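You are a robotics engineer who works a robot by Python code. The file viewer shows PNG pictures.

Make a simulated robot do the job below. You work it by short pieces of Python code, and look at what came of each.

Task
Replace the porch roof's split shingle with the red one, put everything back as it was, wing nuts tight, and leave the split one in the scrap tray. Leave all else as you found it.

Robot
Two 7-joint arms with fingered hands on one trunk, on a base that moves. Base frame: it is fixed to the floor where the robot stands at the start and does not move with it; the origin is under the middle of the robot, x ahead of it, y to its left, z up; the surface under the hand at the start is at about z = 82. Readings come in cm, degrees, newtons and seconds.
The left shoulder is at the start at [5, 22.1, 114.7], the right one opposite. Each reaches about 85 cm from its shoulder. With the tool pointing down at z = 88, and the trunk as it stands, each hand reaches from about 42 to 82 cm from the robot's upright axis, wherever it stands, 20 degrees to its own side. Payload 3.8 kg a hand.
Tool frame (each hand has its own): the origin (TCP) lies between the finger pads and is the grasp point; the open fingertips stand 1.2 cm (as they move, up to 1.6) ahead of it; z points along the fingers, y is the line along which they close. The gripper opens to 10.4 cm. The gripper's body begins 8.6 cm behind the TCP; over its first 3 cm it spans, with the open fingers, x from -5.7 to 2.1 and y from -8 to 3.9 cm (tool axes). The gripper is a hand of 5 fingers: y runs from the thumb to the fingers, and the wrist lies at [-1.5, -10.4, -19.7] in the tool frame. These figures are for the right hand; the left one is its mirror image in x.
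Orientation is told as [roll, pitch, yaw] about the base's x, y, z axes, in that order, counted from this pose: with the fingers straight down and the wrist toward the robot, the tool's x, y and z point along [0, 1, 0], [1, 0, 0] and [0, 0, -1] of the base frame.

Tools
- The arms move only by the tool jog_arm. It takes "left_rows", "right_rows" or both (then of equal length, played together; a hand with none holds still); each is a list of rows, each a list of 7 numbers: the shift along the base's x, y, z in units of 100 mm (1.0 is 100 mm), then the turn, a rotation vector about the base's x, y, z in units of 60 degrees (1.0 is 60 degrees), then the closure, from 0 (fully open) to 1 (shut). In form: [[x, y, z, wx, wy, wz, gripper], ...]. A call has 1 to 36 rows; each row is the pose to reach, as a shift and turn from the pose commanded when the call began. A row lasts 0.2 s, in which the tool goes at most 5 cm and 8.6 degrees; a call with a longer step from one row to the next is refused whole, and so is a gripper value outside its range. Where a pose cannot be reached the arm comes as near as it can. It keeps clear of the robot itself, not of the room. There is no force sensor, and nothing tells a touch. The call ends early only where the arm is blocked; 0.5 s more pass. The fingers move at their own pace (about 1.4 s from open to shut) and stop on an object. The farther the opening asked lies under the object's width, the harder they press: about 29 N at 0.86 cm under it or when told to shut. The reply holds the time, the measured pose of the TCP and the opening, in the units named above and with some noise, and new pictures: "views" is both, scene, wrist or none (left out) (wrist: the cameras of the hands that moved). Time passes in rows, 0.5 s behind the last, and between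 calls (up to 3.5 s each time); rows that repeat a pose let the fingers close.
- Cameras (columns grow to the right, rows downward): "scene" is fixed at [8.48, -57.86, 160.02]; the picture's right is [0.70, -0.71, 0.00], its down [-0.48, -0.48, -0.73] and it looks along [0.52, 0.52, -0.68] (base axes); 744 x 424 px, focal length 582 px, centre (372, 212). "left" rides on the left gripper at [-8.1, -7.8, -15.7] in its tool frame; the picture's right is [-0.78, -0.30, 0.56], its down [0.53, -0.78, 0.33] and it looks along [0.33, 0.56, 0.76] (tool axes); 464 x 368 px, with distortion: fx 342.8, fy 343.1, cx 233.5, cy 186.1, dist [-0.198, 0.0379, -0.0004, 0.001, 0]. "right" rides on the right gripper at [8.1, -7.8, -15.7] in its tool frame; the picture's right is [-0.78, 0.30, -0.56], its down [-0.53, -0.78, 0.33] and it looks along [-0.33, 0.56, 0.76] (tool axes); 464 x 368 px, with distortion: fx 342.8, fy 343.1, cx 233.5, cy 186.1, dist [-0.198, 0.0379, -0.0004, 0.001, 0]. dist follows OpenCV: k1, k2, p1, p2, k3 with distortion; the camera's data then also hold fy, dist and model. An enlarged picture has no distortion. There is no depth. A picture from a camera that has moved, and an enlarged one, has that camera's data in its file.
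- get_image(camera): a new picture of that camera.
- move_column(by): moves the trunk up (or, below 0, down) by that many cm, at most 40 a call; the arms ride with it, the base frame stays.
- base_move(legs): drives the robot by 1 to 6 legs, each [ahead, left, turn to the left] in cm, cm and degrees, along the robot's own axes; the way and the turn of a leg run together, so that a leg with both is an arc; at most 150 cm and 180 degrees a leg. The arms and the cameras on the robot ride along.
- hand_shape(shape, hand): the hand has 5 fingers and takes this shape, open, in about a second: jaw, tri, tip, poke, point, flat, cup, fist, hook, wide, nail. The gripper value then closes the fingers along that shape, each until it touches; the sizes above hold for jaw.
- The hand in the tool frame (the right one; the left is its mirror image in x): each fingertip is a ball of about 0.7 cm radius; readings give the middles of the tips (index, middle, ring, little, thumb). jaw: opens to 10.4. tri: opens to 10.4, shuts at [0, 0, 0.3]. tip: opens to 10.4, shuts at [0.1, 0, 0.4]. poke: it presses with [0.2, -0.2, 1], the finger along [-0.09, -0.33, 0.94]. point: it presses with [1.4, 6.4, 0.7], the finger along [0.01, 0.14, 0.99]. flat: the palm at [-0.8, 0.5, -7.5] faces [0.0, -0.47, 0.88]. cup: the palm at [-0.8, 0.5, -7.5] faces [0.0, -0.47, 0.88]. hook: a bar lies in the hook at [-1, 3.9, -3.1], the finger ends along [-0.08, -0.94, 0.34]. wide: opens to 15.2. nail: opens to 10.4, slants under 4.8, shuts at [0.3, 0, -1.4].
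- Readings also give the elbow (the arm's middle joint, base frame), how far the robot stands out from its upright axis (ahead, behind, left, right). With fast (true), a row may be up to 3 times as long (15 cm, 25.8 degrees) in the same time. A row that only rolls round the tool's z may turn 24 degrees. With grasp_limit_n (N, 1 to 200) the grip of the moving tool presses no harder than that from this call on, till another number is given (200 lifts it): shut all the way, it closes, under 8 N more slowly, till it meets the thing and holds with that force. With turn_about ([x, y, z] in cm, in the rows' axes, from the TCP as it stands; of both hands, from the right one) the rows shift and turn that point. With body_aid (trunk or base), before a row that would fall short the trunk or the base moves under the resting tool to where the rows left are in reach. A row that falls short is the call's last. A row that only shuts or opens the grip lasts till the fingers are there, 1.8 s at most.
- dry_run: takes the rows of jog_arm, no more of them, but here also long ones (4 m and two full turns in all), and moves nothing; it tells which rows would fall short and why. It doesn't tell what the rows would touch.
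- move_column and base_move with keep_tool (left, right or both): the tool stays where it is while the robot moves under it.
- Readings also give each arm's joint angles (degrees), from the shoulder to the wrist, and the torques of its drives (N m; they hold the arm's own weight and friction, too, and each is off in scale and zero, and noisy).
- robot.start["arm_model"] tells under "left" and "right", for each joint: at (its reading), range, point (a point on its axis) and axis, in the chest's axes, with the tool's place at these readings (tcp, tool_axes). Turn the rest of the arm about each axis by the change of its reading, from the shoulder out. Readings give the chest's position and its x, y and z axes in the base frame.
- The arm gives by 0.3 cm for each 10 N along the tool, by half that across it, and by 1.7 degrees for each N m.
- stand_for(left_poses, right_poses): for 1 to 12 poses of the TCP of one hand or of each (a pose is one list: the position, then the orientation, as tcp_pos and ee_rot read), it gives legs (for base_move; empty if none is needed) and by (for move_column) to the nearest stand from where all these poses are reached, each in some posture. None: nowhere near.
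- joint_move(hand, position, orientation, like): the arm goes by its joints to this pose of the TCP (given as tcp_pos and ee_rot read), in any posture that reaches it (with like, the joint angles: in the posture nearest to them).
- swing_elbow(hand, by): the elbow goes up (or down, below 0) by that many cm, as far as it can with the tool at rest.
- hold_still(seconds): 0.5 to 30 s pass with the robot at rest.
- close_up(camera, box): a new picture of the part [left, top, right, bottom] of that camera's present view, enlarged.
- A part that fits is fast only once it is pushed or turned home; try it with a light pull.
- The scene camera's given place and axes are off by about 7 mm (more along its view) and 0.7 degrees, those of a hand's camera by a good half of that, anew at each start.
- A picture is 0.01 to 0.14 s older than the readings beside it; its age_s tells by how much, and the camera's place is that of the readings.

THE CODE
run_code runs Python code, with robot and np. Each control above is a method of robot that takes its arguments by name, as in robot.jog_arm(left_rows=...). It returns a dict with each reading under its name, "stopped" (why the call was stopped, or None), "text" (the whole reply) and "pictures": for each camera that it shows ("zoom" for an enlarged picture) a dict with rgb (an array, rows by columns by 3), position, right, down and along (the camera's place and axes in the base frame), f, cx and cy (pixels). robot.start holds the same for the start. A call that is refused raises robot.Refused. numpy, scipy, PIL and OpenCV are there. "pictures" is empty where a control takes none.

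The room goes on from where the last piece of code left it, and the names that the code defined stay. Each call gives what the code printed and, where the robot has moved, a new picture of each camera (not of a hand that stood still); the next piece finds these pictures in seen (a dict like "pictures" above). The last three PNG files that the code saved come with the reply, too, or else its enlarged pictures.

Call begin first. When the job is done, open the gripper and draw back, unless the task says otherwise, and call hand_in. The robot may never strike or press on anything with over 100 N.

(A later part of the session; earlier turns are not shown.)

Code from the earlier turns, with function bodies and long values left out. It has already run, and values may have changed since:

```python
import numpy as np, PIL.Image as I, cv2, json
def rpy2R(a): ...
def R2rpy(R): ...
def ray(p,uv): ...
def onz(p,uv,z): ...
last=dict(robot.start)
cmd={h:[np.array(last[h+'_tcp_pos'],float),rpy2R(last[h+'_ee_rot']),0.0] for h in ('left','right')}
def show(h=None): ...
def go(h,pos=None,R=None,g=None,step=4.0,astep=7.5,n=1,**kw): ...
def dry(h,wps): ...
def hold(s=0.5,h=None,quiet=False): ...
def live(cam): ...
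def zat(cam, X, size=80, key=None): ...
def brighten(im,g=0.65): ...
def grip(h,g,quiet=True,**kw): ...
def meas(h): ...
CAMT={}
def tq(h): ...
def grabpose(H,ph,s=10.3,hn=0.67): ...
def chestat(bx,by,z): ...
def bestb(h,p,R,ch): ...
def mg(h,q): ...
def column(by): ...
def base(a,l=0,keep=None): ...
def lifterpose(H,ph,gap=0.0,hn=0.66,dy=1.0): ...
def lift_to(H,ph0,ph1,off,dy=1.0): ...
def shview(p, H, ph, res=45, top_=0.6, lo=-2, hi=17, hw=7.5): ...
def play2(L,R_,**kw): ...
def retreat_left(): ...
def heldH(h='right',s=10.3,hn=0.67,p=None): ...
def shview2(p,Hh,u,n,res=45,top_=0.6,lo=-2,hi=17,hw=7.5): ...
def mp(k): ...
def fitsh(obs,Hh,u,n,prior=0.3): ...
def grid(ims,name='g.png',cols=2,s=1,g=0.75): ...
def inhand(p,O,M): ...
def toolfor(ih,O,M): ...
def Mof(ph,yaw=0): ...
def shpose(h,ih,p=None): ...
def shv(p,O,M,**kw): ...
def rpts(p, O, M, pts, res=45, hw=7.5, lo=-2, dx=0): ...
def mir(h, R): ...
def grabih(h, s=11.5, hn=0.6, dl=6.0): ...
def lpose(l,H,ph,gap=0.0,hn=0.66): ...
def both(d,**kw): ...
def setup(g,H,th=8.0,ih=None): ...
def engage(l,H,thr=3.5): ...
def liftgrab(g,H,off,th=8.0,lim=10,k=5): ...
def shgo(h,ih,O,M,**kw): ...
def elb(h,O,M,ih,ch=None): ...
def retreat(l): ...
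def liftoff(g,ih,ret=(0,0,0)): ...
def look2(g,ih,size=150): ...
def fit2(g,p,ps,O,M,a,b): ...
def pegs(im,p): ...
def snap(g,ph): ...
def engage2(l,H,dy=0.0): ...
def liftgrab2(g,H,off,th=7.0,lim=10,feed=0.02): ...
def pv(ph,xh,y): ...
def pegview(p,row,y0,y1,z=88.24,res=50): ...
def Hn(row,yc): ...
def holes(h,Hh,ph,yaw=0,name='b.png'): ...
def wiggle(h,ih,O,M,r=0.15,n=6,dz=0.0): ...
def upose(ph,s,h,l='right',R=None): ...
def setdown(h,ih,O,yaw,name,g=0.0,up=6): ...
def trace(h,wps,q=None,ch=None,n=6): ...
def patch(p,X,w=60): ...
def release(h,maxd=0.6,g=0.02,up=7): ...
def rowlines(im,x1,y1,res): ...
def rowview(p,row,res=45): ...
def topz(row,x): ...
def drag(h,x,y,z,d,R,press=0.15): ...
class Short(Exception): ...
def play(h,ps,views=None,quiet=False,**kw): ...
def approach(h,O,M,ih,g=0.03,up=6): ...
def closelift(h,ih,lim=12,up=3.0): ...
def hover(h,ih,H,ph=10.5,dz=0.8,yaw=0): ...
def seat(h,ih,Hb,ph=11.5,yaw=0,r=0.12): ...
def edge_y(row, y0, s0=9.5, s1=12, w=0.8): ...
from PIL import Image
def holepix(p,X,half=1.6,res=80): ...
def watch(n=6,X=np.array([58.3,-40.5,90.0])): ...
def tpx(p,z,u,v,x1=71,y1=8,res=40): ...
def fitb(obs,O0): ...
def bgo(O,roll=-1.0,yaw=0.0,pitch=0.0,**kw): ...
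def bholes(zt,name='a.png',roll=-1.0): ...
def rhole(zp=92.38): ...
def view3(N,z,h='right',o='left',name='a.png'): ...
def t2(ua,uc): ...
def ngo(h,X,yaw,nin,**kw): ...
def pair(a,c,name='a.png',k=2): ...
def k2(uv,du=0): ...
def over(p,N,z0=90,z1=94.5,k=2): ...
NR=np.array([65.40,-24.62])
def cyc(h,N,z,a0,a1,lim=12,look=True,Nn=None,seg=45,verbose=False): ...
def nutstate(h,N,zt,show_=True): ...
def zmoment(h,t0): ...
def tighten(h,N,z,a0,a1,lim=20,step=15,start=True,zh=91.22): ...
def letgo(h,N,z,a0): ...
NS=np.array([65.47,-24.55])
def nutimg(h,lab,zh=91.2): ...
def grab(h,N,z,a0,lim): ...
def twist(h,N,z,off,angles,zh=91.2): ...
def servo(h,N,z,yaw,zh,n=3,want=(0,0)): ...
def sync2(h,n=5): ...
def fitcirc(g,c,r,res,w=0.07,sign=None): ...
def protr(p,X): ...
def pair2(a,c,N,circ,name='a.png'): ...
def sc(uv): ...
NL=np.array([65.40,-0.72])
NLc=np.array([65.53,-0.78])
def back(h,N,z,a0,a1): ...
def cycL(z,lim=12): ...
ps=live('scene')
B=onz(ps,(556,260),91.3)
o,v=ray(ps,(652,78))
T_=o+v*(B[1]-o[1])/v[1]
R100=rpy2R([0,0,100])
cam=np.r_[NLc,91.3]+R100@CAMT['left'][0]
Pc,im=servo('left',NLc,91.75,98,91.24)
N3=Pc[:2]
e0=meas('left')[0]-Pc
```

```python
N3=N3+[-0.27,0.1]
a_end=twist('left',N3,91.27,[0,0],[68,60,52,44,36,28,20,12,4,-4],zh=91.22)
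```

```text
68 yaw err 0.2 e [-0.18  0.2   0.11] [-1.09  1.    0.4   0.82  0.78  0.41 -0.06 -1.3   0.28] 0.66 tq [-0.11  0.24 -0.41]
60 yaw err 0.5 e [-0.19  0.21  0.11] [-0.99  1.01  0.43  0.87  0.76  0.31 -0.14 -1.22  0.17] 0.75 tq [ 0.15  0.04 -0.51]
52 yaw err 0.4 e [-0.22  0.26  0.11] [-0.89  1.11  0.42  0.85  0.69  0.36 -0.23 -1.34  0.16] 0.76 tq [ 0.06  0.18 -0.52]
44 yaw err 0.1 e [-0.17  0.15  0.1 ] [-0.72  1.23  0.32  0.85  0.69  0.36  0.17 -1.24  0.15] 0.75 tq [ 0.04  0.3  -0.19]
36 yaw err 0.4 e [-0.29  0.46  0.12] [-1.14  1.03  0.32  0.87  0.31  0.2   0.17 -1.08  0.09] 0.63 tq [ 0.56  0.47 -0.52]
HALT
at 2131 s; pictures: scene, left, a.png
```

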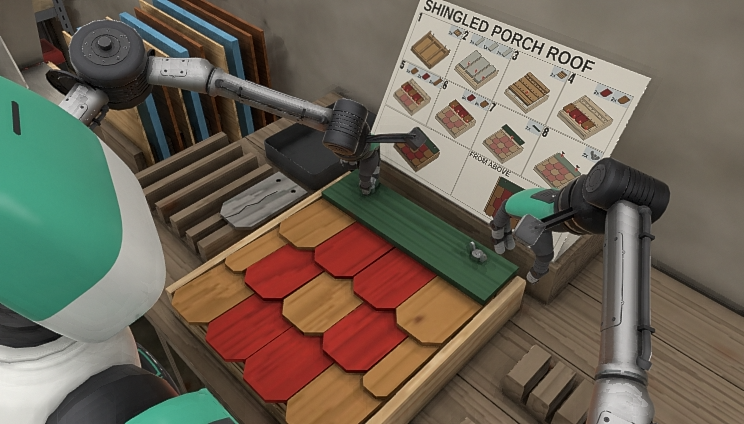

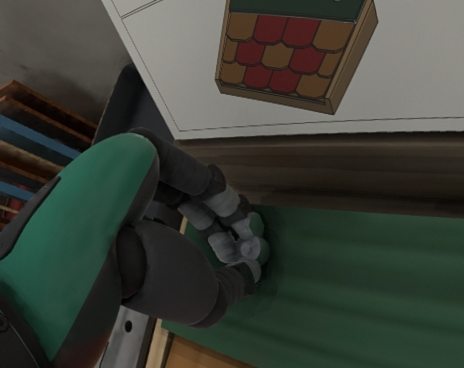

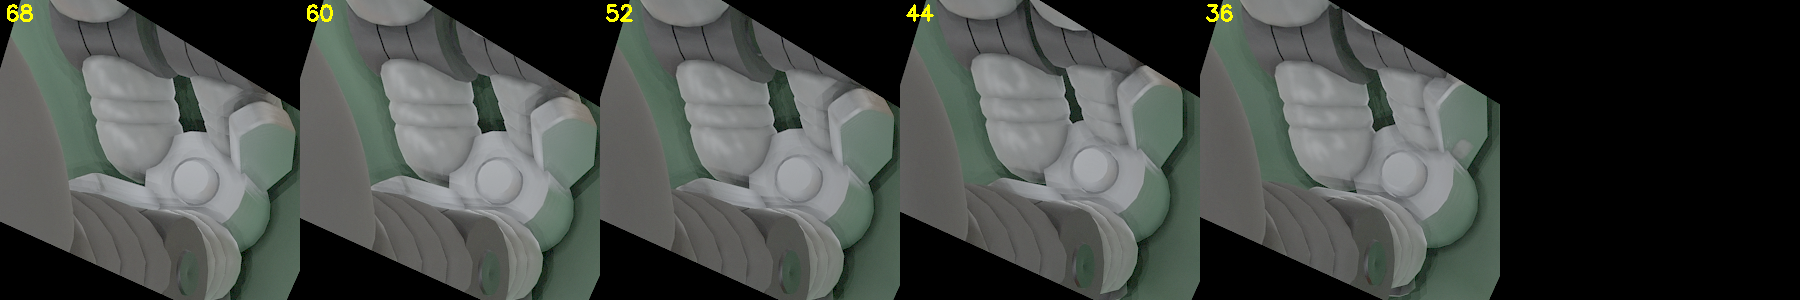

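```python
go('left',np.r_[N3,91.27],[0,0,56],quiet=True,astep=5)
grip('left',0.55); hold(0.8,quiet=True); print(last['left_fingertips'])
go('left',np.r_[N3,93.8],[0,0,56],step=1.0,quiet=True); go('left',np.r_[N3,93.8],[0,0,80],quiet=True)
aw,zt=nutstate('left',NL,91.22)
pn=zat('left',np.r_[NL,91.22],90); im1=protr(pn,np.r_[NL,91.22]); grid([im1],'b.png')
```

```text
[[-0.98, 3.01, 0.37], [0.91, 2.96, 0.46], [2.52, -0.69, -5.61], [3.62, -0.81, -6.21], [0.0, -3.18, 0.21]]
hub [65.55 -0.68 91.22] score 20.1 in tool [-0.27 -0.05  2.5 ] hub-tcp [ 0.24 -0.11 -2.5 ]
wing 74.0 scene hub [65.42 -0.74 91.25] 15.1
hub [65.55 -0.68 91.22] r 0.888 stud r 0.298 protrusion 0.14 across -0.0
at 2138 s; pictures: scene, left, a.png, b.png
```

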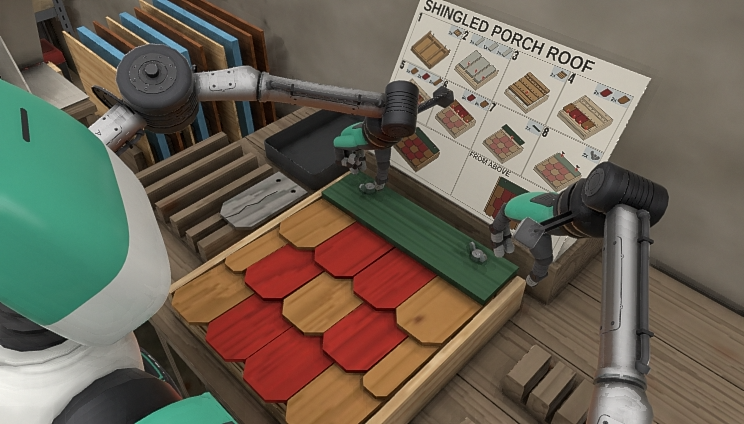

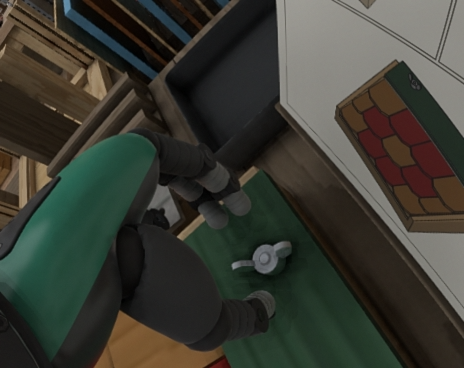

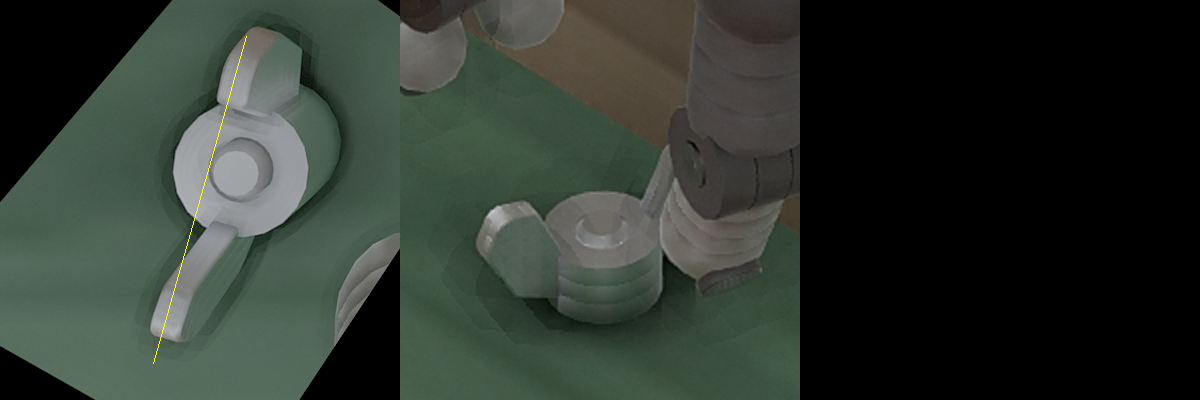

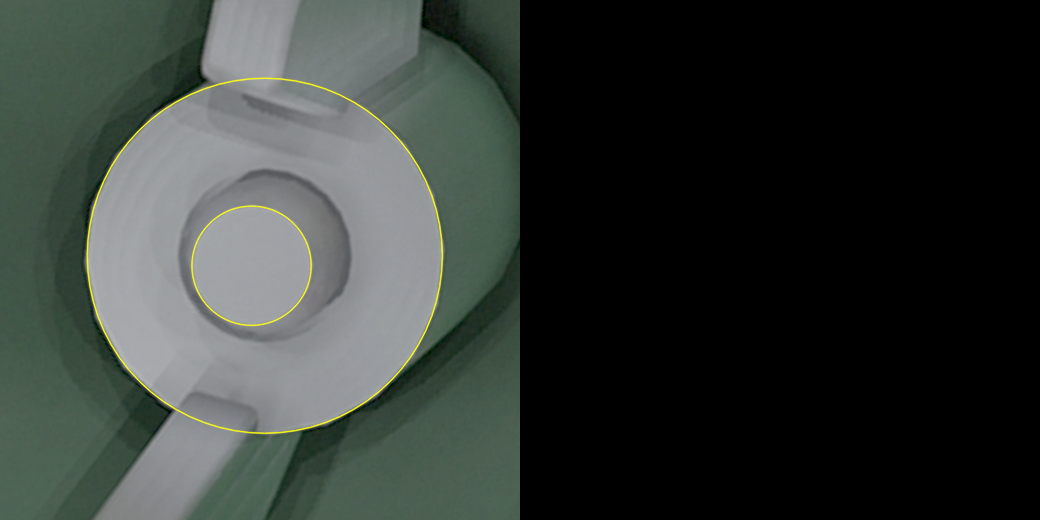

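```python
go('left',np.r_[N3,92.8],[0,0,60],quiet=True)
Pc,im=servo('left',N3+[0.15,-0.05],91.75,60,91.22); N4=Pc[:2]; e0=meas('left')[0]-Pc; print(Pc,e0)
go('left',np.r_[N4,91.3],quiet=True); grip('left',1.0,grasp_limit_n=22); hold(0.6,quiet=True); hold(0.6,quiet=True)
def twist2(h,N,z,angles,e0,zh=91.2):
    ims=[]; N=np.array(N,float)
    for a in angles:
        r=go(h,np.r_[N,z],[0,0,a],astep=5,quiet=True)
        T=np.array(r[h+'_fingertips'])[[0,1,4]]; e=meas(h)[0]-cmd[h][0]-e0; ims.append(nutimg(h,round(a),zh))
        print(round(a),'e',e,T.ravel(),r[h+'_grip_width'],'tq',tq(h)[4:])
        if abs(T[2,0])>0.45 or np.linalg.norm(e)>0.5 or abs(T[0,1]-T[1,1])>0.9 or not 0.45<r[h+'_grip_width']<1.7 or T[:,2].min()<0.0: print('HALT'); break
        N=N+0.6*e[:2]*(np.linalg.norm(e[:2])>0.12)
    grid(ims,'a.png',cols=6); return N,a
N4,a_end=twist2('left',N4,91.3,[60,55,50,45,40,36],np.array([-0.15,0.16,0.05]))
```

```text
hub [65.44 -0.7  91.22] score 21.7 in tool [-0.15 -0.05  0.55] hub-tcp [ 0.1  -0.12 -0.55]
   err [-0.23  0.22 -0.13]
hub [65.54 -0.64 91.22] score 21.9 in tool [-0.1   0.04  0.53] hub-tcp [ 0.1  -0.02 -0.53]
   err [-0.34  0.24 -0.15]
hub [65.53 -0.7  91.22] score 21.8 in tool [ 0.07 -0.03  0.5 ] hub-tcp [-0.08  0.01 -0.5 ]
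   err [-0.1   0.18 -0.12]
[65.77 -0.81 91.75] [-0.1   0.18 -0.12]
60 e [-0.12  0.24 -0.08] [-0.91  0.87  0.32  0.92  0.9   0.25  0.01 -1.4   0.19] 1.01 tq [-0.63 -0.05 -0.14]
55 e [-0.05  0.06 -0.02] [-0.87  0.93  0.36  0.92  0.9   0.25 -0.23 -1.34  0.28] 1.0 tq [-0.31 -0.49 -0.34]
50 e [-0.07  0.11 -0.01] [-0.87  0.93  0.36  0.92  0.8   0.28 -0.23 -1.34  0.28] 0.9 tq [-0.52 -0.21 -0.31]
45 e [-0.01  0.1  -0.06] [-0.9   0.99  0.37  0.97  0.74  0.32 -0.37 -1.4   0.23] 0.82 tq [-0.64  0.49 -0.25]
40 e [ 0.01  0.07 -0.05] [-0.83  0.98  0.47  0.93  0.6   0.31 -0.37 -1.4   0.23] 0.81 tq [-0.83  0.77 -0.18]
36 e [ 0.01  0.15 -0.07] [-0.93  1.01  0.43  0.86  0.61  0.15 -0.45 -1.31  0.2 ] 0.91 tq [-0.99  1.2  -0.11]
at 2149 s; pictures: scene, left, a.png
```

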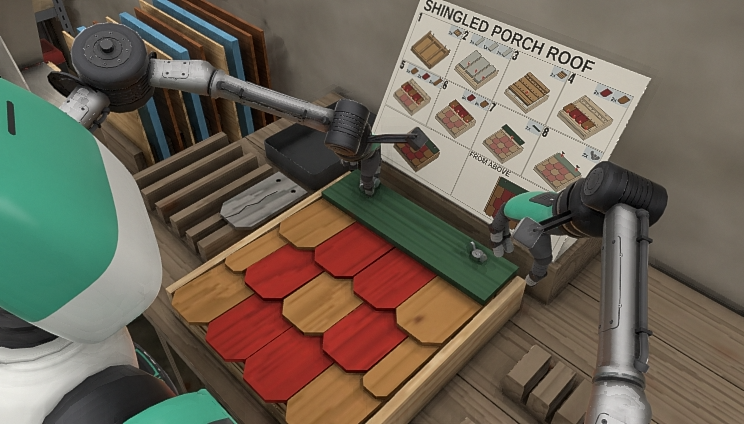

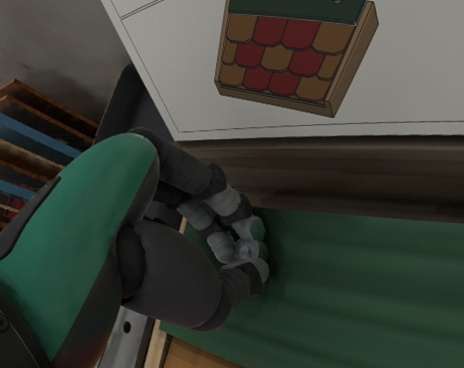

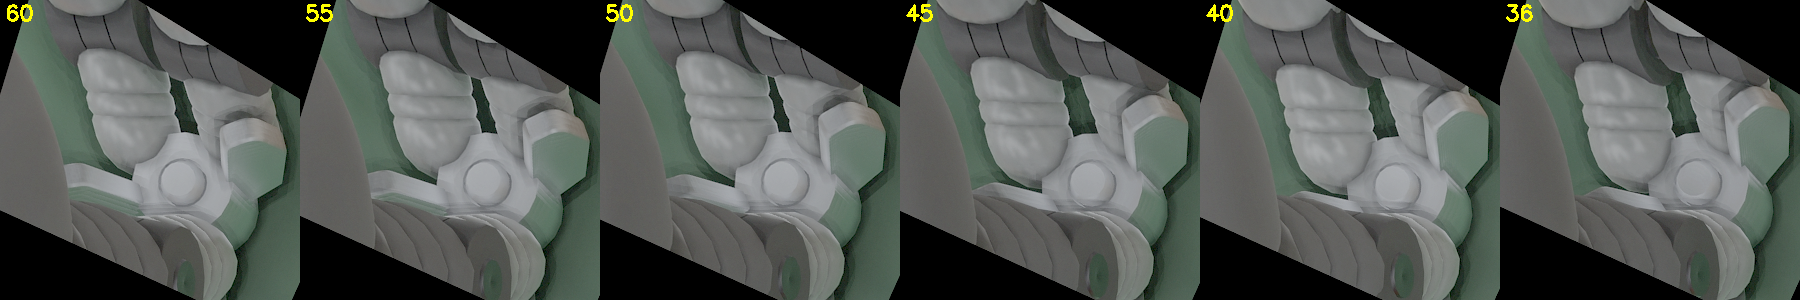

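```python
go('left',np.r_[N4,91.3],[0,0,48],quiet=True,astep=5)
grip('left',0.55); hold(0.8,quiet=True); print(last['left_fingertips'])
go('left',np.r_[N3,93.8],[0,0,48],step=1.0,quiet=True); go('left',np.r_[N3,93.8],[0,0,80],quiet=True)
aw,zt=nutstate('left',NL,91.22)
pn=zat('left',np.r_[NL,91.22],90); im1=protr(pn,np.r_[NL,91.22])
```

```text
[[-0.88, 3.09, 0.37], [0.94, 3.03, 0.37], [2.51, -0.68, -5.45], [3.59, -0.86, -6.17], [0.0, -3.08, 0.2]]
hub [65.48 -0.63 91.22] score 20.1 in tool [-0.43 -0.06  2.6 ] hub-tcp [ 0.41 -0.14 -2.6 ]
wing 70.0 scene hub [65.4  -0.72 91.24] 15.3
hub [65.48 -0.63 91.22] r 0.888 stud r 0.299 protrusion 0.142 across -0.0
at 2156 s; pictures: scene, left, a.png
```

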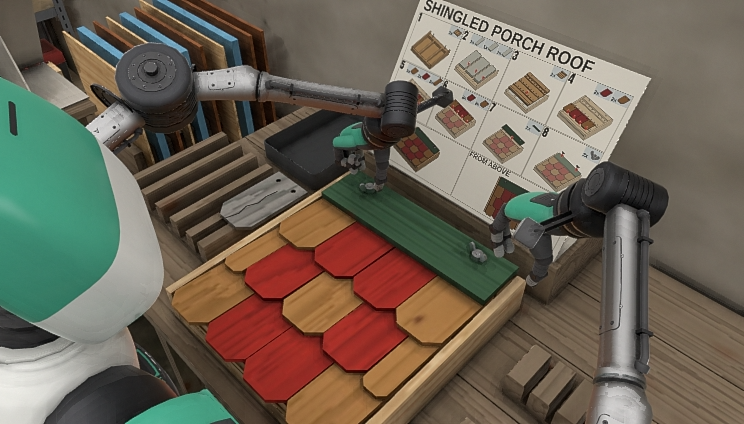

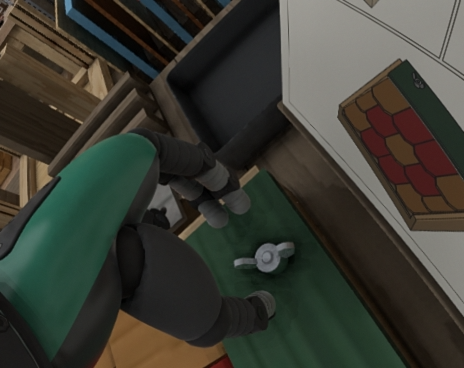

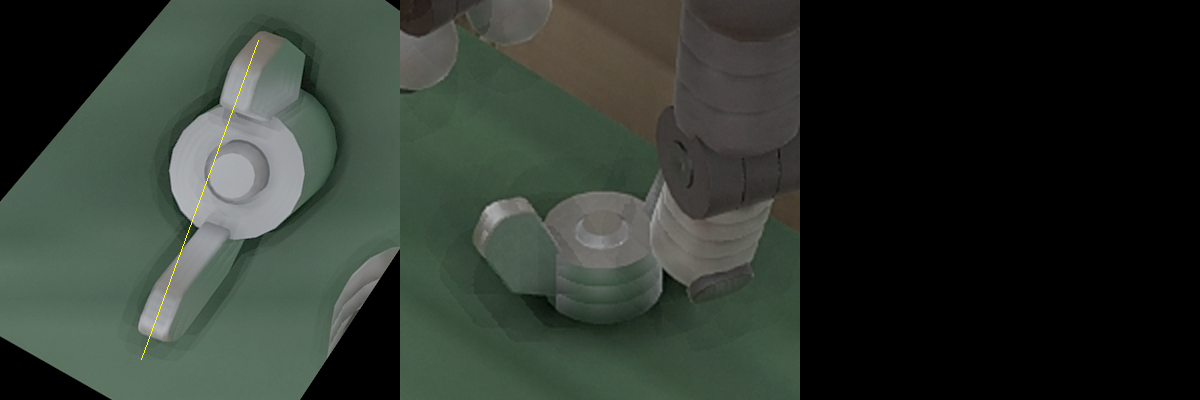

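```python
go('left',np.r_[N3,98],[0,0,30],quiet=True,astep=10); go('left',[58,10,101],[0,0,-50],quiet=True,astep=10); print(last['left_elbow'])
go('right',np.r_[NS,97],[0,0,20],g=0.55,quiet=True); go('right',np.r_[NS,94],[0,0,-30],quiet=True,step=2); hold(0.5,quiet=True); print(meas('right')[0]-cmd['right'][0])
go('right',np.r_[NS,92.6],quiet=True)
Pc,im=servo('right',NS,91.8,-30,91.2); N5=Pc[:2]; es=[]
for i in range(3): hold(0.5,quiet=True); es.append(meas('right')[0]-Pc)
e0=np.mean(es,0); print(Pc,e0); Image.fromarray(brighten(im,0.7)).save('a.png')
```

```text
Traceback (most recent call last):
  File "code293", line 1, in <module>
    go('left',np.r_[N3,98],[0,0,30],quiet=True,astep=10); go('left',[58,10,101],[0,0,-50],quiet=True,astep=10); print(last['left_elbow'])
    ~~^^^^^^^^^^^^^^^^^^^^^^^^^^^^^^^^^^^^^^^^^^^^^^^^^^
  File "code4", line 44, in go
    return play(h,mkrows(h,[(pos,R,g,n)],step,astep),**kw)
  File "code174", line 3, in play
    r=_play0(h,ps,views=views,quiet=quiet,**kw)
  File "code4", line 36, in play
    r=upd(robot.jog_arm(**a))
          ~~~~~~~~~~~~~^^^^^
Refused: row 1 steps farther than a row can; nothing moved
at 2156 s; pictures: scene
```

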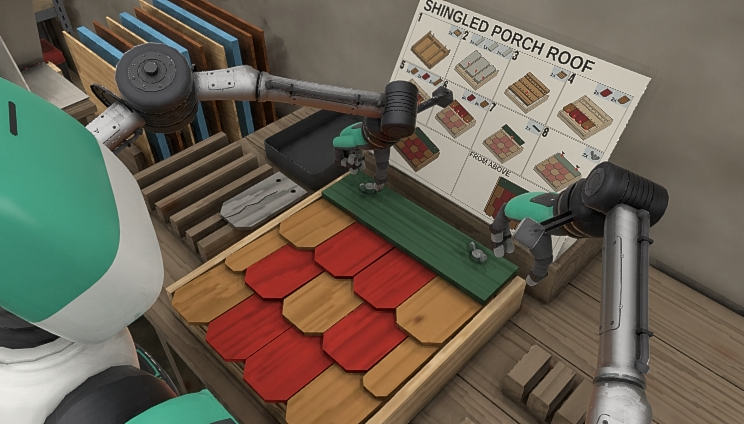

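```python
print(meas('left')[0]-cmd['left'][0],R2rpy(cmd['left'][1]))
go('left',np.r_[N3,98],[0,0,30],quiet=True); go('left',[58,10,101],[0,0,-50],quiet=True); print(last['left_elbow'])
go('right',np.r_[NS,97],[0,0,20],g=0.55,quiet=True); go('right',np.r_[NS,94],[0,0,-30],quiet=True,step=2); hold(0.5,quiet=True); print(meas('right')[0]-cmd['right'][0])
go('right',np.r_[NS,92.6],quiet=True)
Pc,im=servo('right',NS,91.8,-30,91.2); N5=Pc[:2]; es=[]
for i in range(3): hold(0.5,quiet=True); es.append(meas('right')[0]-Pc)
e0=np.mean(es,0); print(Pc,e0); Image.fromarray(brighten(im,0.7)).save('a.png')
```

```text
[-0.31  0.15 -0.03] [ 0.  0. 80.]
[23.61, 34.79, 115.32]
[ 0.11 -0.18  0.01]
hub [ 65.33 -24.56  91.2 ] score 20.0 in tool [-0.13 -0.37  0.66] hub-tcp [-0.39  0.07 -0.65]
   err [ 0.22 -0.03 -0.06]
hub [ 65.41 -24.69  91.2 ] score 19.9 in tool [-0.01 -0.12  0.58] hub-tcp [-0.11  0.06 -0.58]
   err [0.32 0.02 0.07]
hub [ 65.25 -24.38  91.2 ] score 19.9 in tool [ 0.15 -0.12  0.44] hub-tcp [-0.03  0.19 -0.44]
   err [ 0.34 -0.08  0.12]
[ 65.07 -24.45  91.8 ] [ 0.34 -0.07  0.12]
at 2170 s; pictures: scene, right, left, a.png
```

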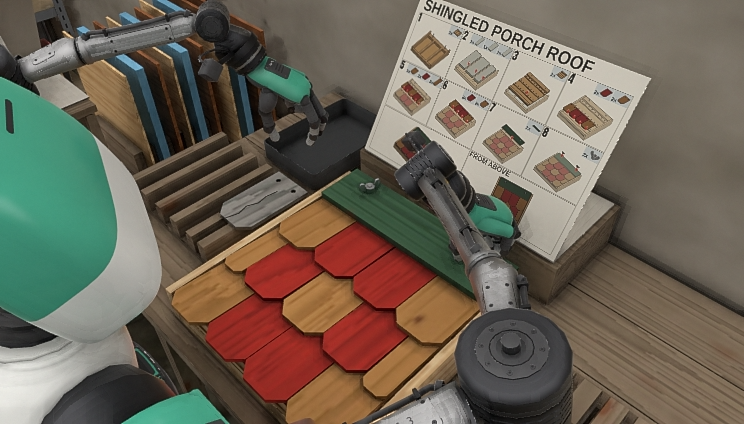

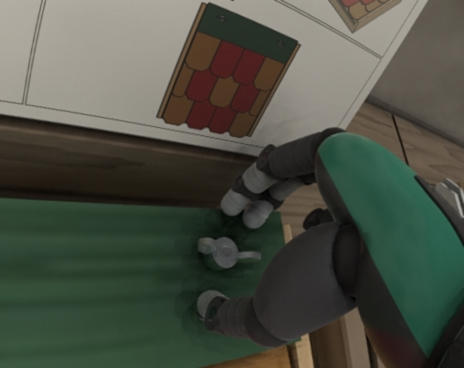

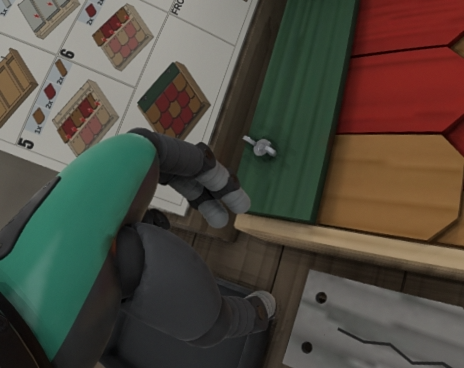

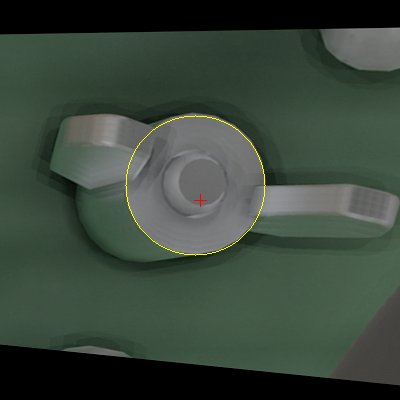

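```python
N5=N5+[0.0,0.08]
go('right',np.r_[N5,91.28],quiet=True,step=0.3); hold(0.5,quiet=True); print(meas('right')[0]-cmd['right'][0]-e0)
grip('right',1.0,grasp_limit_n=20); hold(0.6,quiet=True); hold(0.6,quiet=True)
N5,a_end=twist2('right',N5,91.28,[-30,-36,-42,-47,-52,-57,-62],e0)
```

```text
[-0.17 -0.05 -0.09]
-30 e [-0.09 -0.13 -0.07] [ 0.94  1.07  0.39 -0.85  1.12  0.34  0.07 -1.13  0.17] 0.96 tq [-0.52  0.36  0.01]
-36 e [ 0.02  0.07 -0.11] [ 0.88  1.13  0.33 -0.89  1.22  0.44 -0.12 -1.2   0.21] 1.03 tq [-0.4  -0.54 -0.13]
-42 e [ 0.02  0.17 -0.06] [ 0.84  1.01  0.33 -0.89  1.22  0.44 -0.18 -1.21  0.14] 0.92 tq [-0.21 -1.26 -0.16]
-47 e [ 0.08  0.11 -0.07] [ 1.    0.82  0.32 -0.96  1.16  0.37 -0.27 -1.19  0.22] 0.89 tq [ 0.09 -1.55 -0.15]
-52 e [ 0.08  0.04 -0.05] [ 0.95  0.83  0.33 -0.9   1.28  0.45 -0.43 -1.2   0.16] 0.85 tq [ 0.2  -1.56 -0.08]
-57 e [ 0.28 -0.06 -0.06] [ 0.95  0.83  0.33 -0.9   1.28  0.45 -0.34 -1.24  0.25] 0.83 tq [ 0.26 -1.7  -0.08]
-62 e [0.07 0.15 0.01] [ 0.69  0.75  0.32 -1.08  1.25  0.41 -0.34 -1.24  0.25] 0.94 tq [ 0.31 -1.78 -0.07]
at 2180 s; pictures: scene, right, a.png
```

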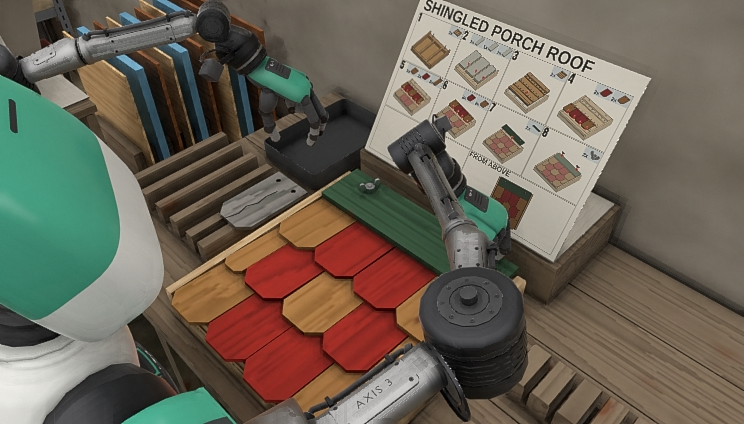

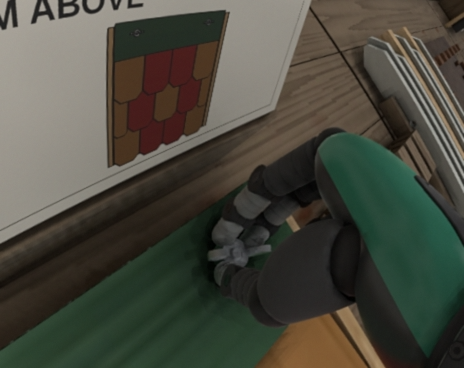

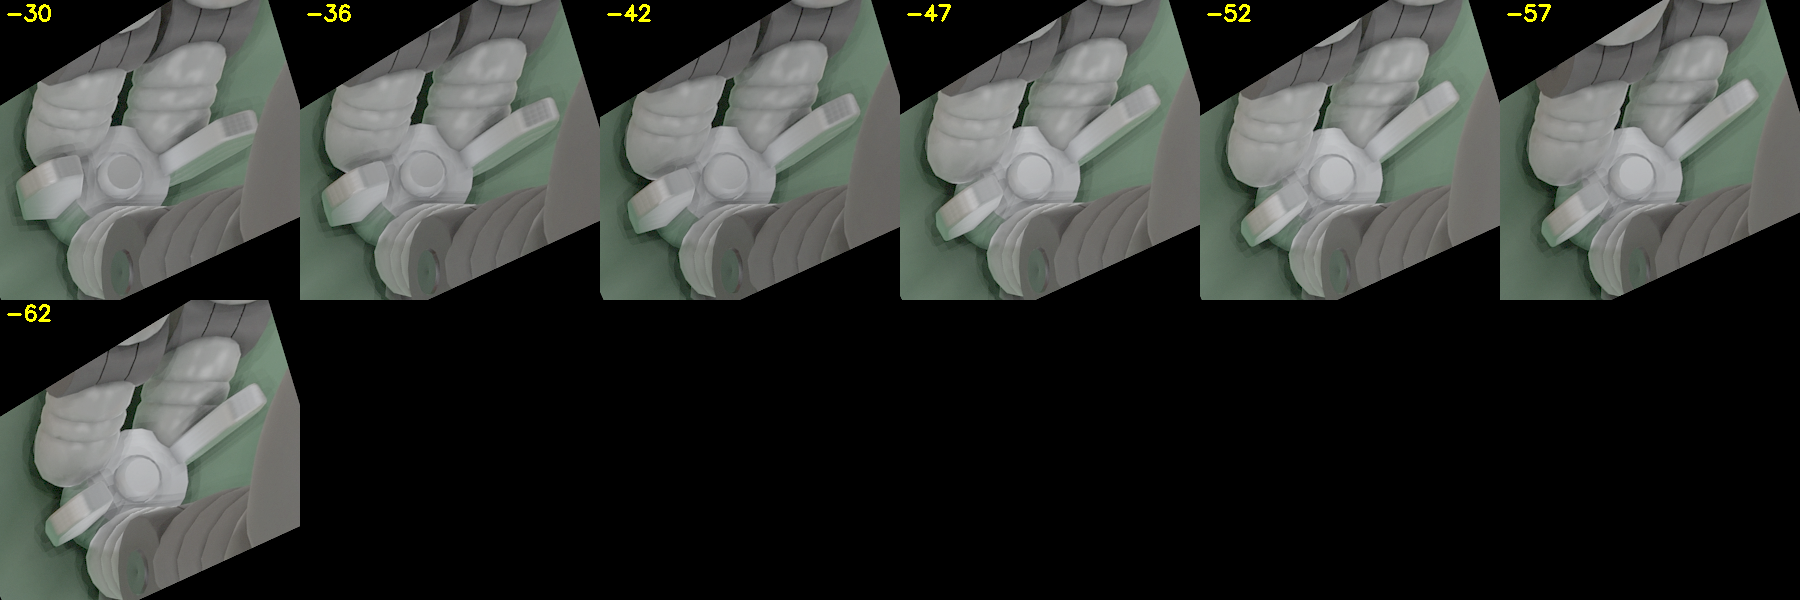

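```python
N5,a_end=twist2('right',N5,91.28,[-66,-70,-74,-78,-82],e0)
```

```text
-66 e [0.06 0.04 0.01] [ 0.69  0.75  0.32 -1.08  1.25  0.41 -0.15 -1.19  0.19] 0.95 tq [ 0.35 -1.73 -0.06]
-70 e [ 0.07 -0.   -0.06] [ 0.69  0.75  0.32 -1.08  1.25  0.41 -0.13 -1.31  0.2 ] 0.95 tq [ 0.18 -1.62  0.  ]
-74 e [ 0.07 -0.04 -0.1 ] [ 0.69  0.75  0.32 -1.21  1.1   0.43  0.41 -0.97  0.3 ] 1.0 tq [ 0.51 -1.66 -0.07]
-78 e [ 0.05 -0.04 -0.09] [ 0.73  0.82  0.3  -1.03  1.2   0.43  0.28 -1.07  0.25] 0.97 tq [ 0.46 -1.76 -0.23]
-82 e [ 0.24 -0.14 -0.07] [ 0.79  0.7   0.27 -1.03  1.2   0.43  0.09 -1.12  0.18] 0.98 tq [ 1.15 -2.29 -0.27]
at 2183 s; pictures: scene, right, a.png
```

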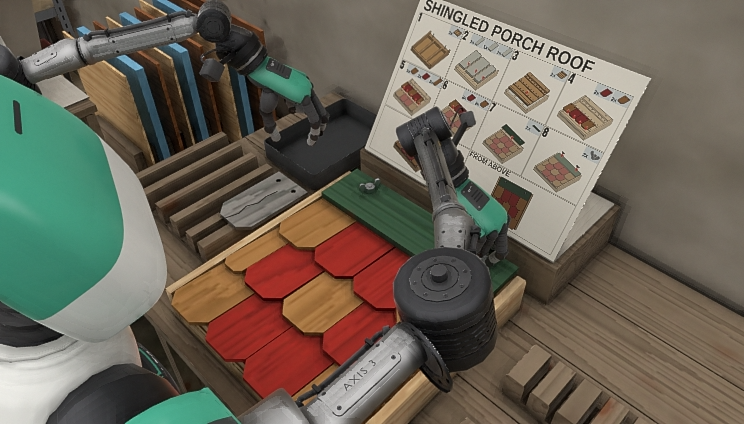

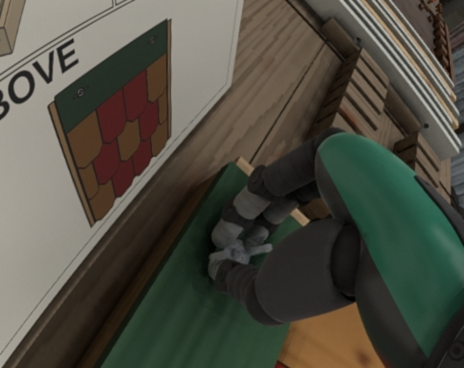

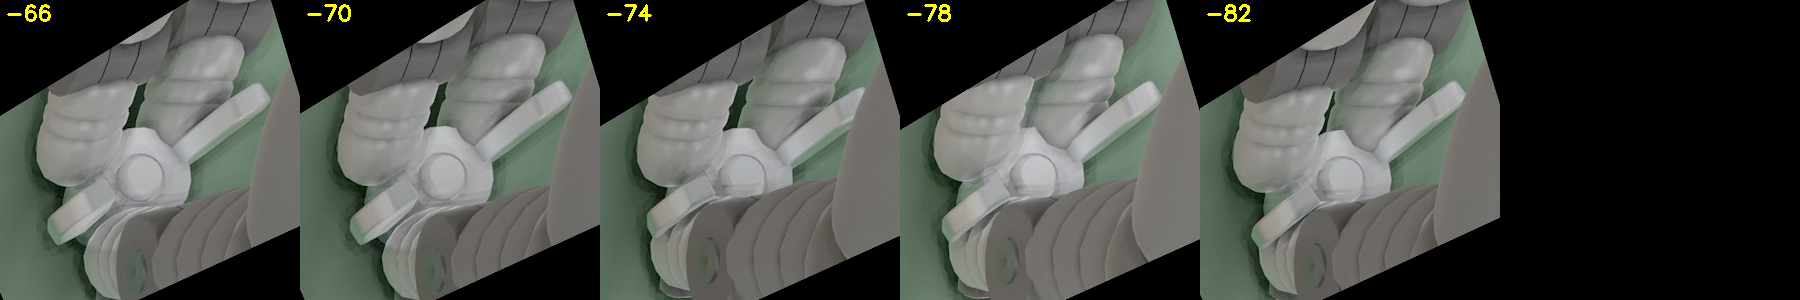

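```python
tl=tq('right'); go('right',np.r_[N5,91.28],[0,0,-74],quiet=True,astep=5)
grip('right',0.55); hold(0.8,quiet=True); print(last['right_fingertips'])
go('right',np.r_[NS,94],[0,0,-74],step=1.0,quiet=True); go('right',np.r_[NS,94],[0,0,10],quiet=True,astep=15); go('right',np.r_[NS,94],[0,0,88],quiet=True,astep=15)
aw,zt=nutstate('right',NR,91.17)
pn=zat('right',np.r_[NR,91.17],90); im1=protr(pn,np.r_[NR,91.17]); pn=zat('right',np.r_[NR,91.17],78); im1=protr(pn,np.r_[NR,91.17])
```

```text
[[0.89, 3.05, 0.42], [-0.94, 3.13, 0.3], [-2.45, -0.71, -5.56], [-3.62, -0.82, -6.11], [-0.03, -3.2, 0.26]]
hub [ 65.4  -24.68  91.17] score 21.2 in tool [0.16 0.03 2.85] hub-tcp [-0.17  0.05 -2.84]
wing -48.0 scene hub [ 65.43 -24.67  91.17] 20.2
hub [ 65.4  -24.68  91.17] r 0.889 stud r 0.295 protrusion 0.141 across -0.001
hub [ 65.4  -24.68  91.17] r 0.888 stud r 0.295 protrusion 0.142 across -0.001
at 2191 s; pictures: scene, right, a.png
```

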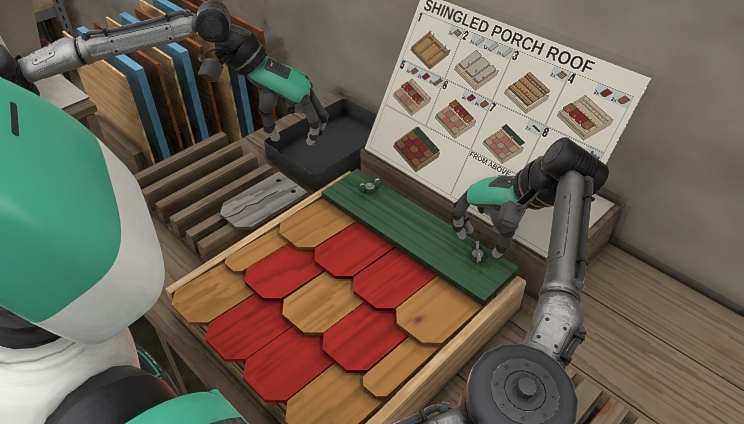

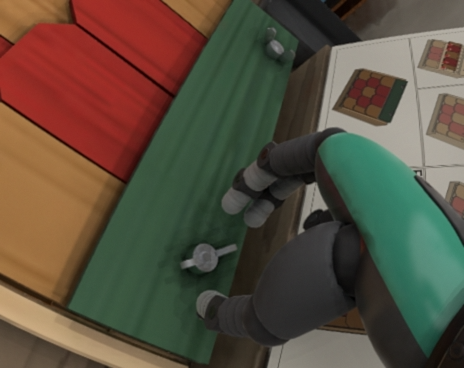

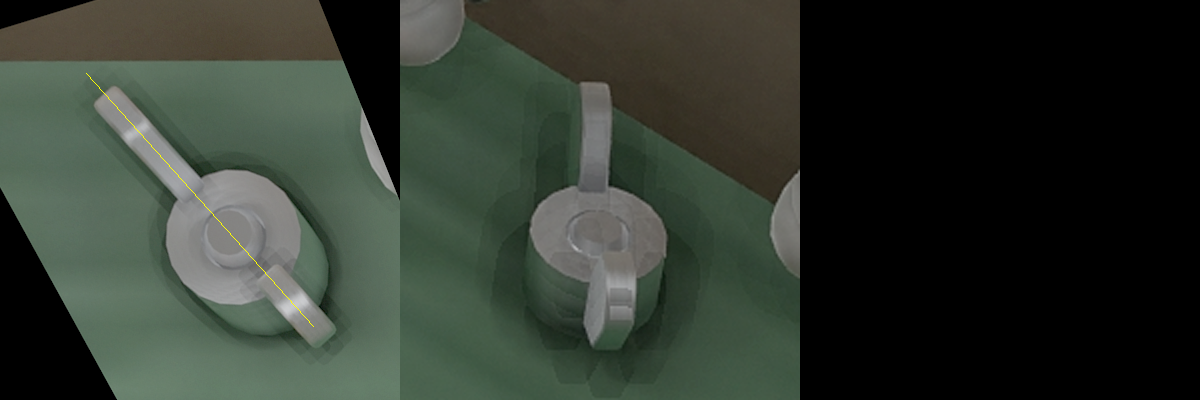

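```python
go('right',np.r_[NS,97],[0,0,60],quiet=True)
print(dry('left',[([56,22,100],[0,0,-75])]))
go('left',[56,22,100],[0,0,-75],quiet=True); print(last['left_elbow'])
print(dry('right',[(np.r_[NL,96],[0,0,55]),(np.r_[NL,91.3],[0,0,55]),(np.r_[NL,91.3],[0,0,30]),(np.r_[NL,91.3],[0,0,0]),(np.r_[NL,91.3],[0,0,-30])]))
```

```text
every row is in reach
left fingertips at the last pose, as now bent (base frame): [[55.8, 18.9, 99.6], [57.6, 19.4, 99.6], [58.1, 23.5, 105.5], [59.1, 23.9, 106.2], [55.1, 25.2, 99.7]]
[22.13, 35.86, 113.69]
every row is in reach
right fingertips at the last pose, as now bent (base frame): [[68.7, -1.6, 91.1], [67.8, -3.2, 91.2], [63.7, -2.6, 97.1], [63.1, -3.5, 97.7], [62.8, 0.8, 91.2]]
at 2194 s; pictures: scene, right, left
```

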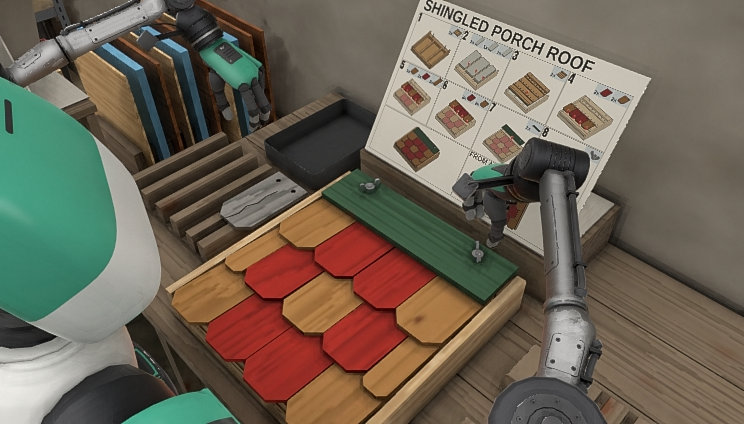

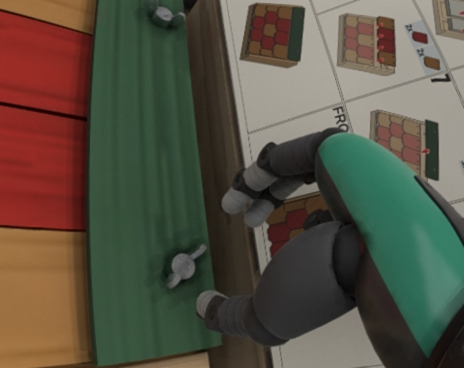

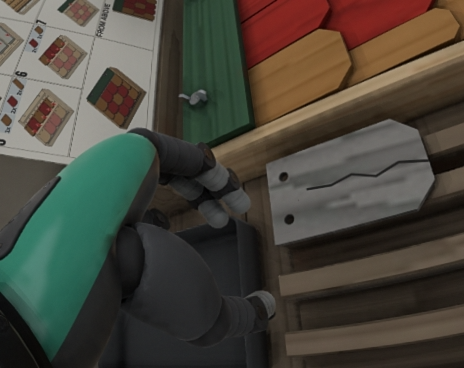

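```python
go('right',np.r_[NL,97],[0,0,56],quiet=True); go('right',np.r_[NL,93],quiet=True,step=1.5); hold(0.5,quiet=True); show('right')
Pc,im=servo('right',NL,91.8,56,91.22,n=4); N6=Pc[:2]; es=[]
for i in range(3): hold(0.5,quiet=True); es.append(meas('right')[0]-Pc)
e0=np.mean(es,0); print(Pc,e0); z6=91.38-e0[2]
go('right',np.r_[N6,z6],quiet=True,step=0.3); hold(0.5,quiet=True); print(meas('right')[0]-cmd['right'][0]-e0,tq('right')[4:])
grip('right',1.0,grasp_limit_n=20); hold(0.6,quiet=True); hold(0.6,quiet=True)
N6,a_end=twist2('right',N6,z6,[56,50,44,39,34,29,24,19],e0)
```

```text
right pos [65.56, -0.69, 92.92] rot [-0.2, 0.3, 56.0] w 4.75 q [106.3, 5.6, -92.5, 59.2, 96.9, -54.0, -3.1] err [ 0.16  0.03 -0.08] t 2197.6
hub [65.26 -0.62 91.22] score 20.0 in tool [ 0.1  -0.1   0.57] hub-tcp [-0.14 -0.04 -0.57]
   err [0.08 0.19 0.14]
hub [65.24 -0.61 91.22] score 20.1 in tool [ 0.1  -0.01  0.57] hub-tcp [-0.09  0.05 -0.57]
   err [0.24 0.03 0.2 ]
hub [65.39 -0.65 91.22] score 19.8 in tool [0.07 0.1  0.64] hub-tcp [-0.    0.12 -0.64]
   err [ 0.26 -0.06  0.15]
hub [65.38 -0.63 91.22] score 20.0 in tool [ 0.02 -0.05  0.53] hub-tcp [-0.04 -0.03 -0.53]
   err [ 0.2  -0.03  0.11]
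[65.21 -0.62 91.8 ] [ 0.21 -0.04  0.11]
[ 0.12 -0.07  0.04] [-0.02  0.62 -0.05]
56 e [ 0.05  0.12 -0.02] [ 1.02  0.89  0.55 -0.85  1.09  0.38  0.18 -1.24  0.26] 0.53 tq [-0.19  0.3  -0.11]
50 e [0.01 0.06 0.16] [ 0.8   0.71  0.48 -0.85  1.09  0.38 -0.12 -1.24  0.31] 0.52 tq [-0.27  0.6  -0.05]
44 e [0.   0.07 0.13] [ 0.8   0.71  0.48 -0.84  1.1   0.46 -0.12 -1.24  0.31] 0.56 tq [-0.72  0.53 -0.07]
39 e [-0.03  0.08 -0.12] [ 0.99  0.58  0.35 -0.91  1.15  0.46 -0.25 -1.19  0.18] 0.61 tq [-1.03 -0.06 -0.14]
34 e [-0.1  -0.01 -0.02] [ 0.99  0.58  0.35 -0.71  1.2   0.37 -0.16 -1.27  0.28] 0.52 tq [-0.82 -0.18  0.  ]
29 e [-0.12  0.04  0.01] [ 0.9   0.73  0.32 -0.78  1.07  0.37 -0.23 -1.23  0.27] 0.51 tq [-1.26 -0.31 -0.01]
24 e [-0.11  0.19  0.05] [ 0.97  0.63  0.43 -1.    1.19  0.41  0.33 -1.14  0.2 ] 0.55 tq [-1.12 -0.73 -0.08]
19 e [-0.01  0.08  0.06] [ 0.79  0.69  0.39 -0.56  1.21  0.42  0.33 -1.14  0.2 ] 0.54 tq [-0.84 -0.82 -0.11]
at 2214 s; pictures: scene, right, a.png
```

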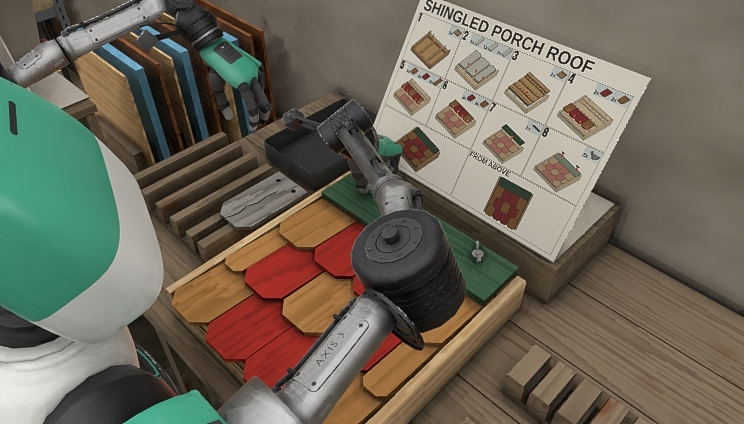

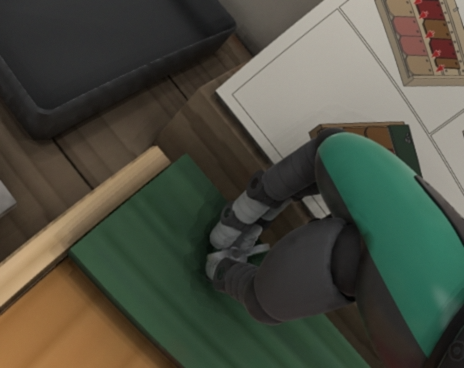

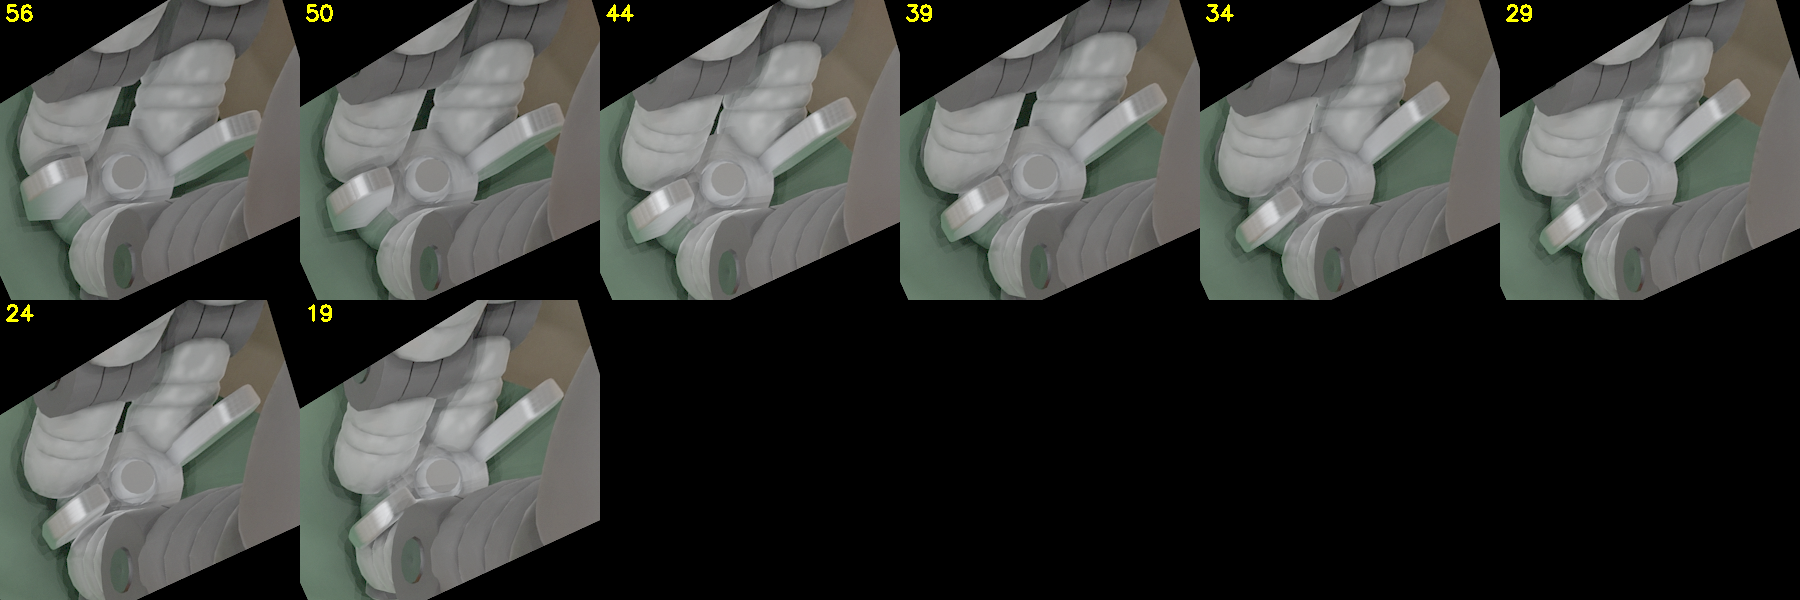

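```python
N6,a_end=twist2('right',N6,z6,[14,9,4,-1,-6,-11,-16,-21,-26,-31],e0)
```

```text
14 e [-0.    0.02  0.05] [ 0.9   0.59  0.36 -0.42  1.2   0.43  0.24 -1.08  0.25] 0.54 tq [-0.85 -0.97 -0.2 ]
9 e [-0.01  0.13  0.  ] [ 0.91  0.49  0.41 -0.49  1.29  0.31  0.04 -1.1   0.25] 0.51 tq [-1.17 -1.28 -0.17]
4 e [ 0.01 -0.1  -0.1 ] [ 1.03  0.6   0.4  -0.58  1.28  0.36  0.33 -1.16  0.1 ] 0.53 tq [-0.51 -0.32 -0.01]
-1 e [-0.06  0.2   0.  ] [ 0.91  0.55  0.33 -0.79  1.3   0.51  0.05 -1.02  0.22] 0.54 tq [-0.7  -0.97  0.01]
-6 e [0.01 0.09 0.01] [ 0.91  0.55  0.33 -0.77  1.43  0.37 -0.04 -1.    0.12] 0.54 tq [-0.41 -1.16  0.  ]
-11 e [-0.03  0.14  0.12] [ 0.82  0.49  0.41 -0.82  1.41  0.42 -0.02 -0.97  0.15] 0.58 tq [-0.56 -1.46  0.02]
HALT
at 2219 s; pictures: scene, right, a.png
```

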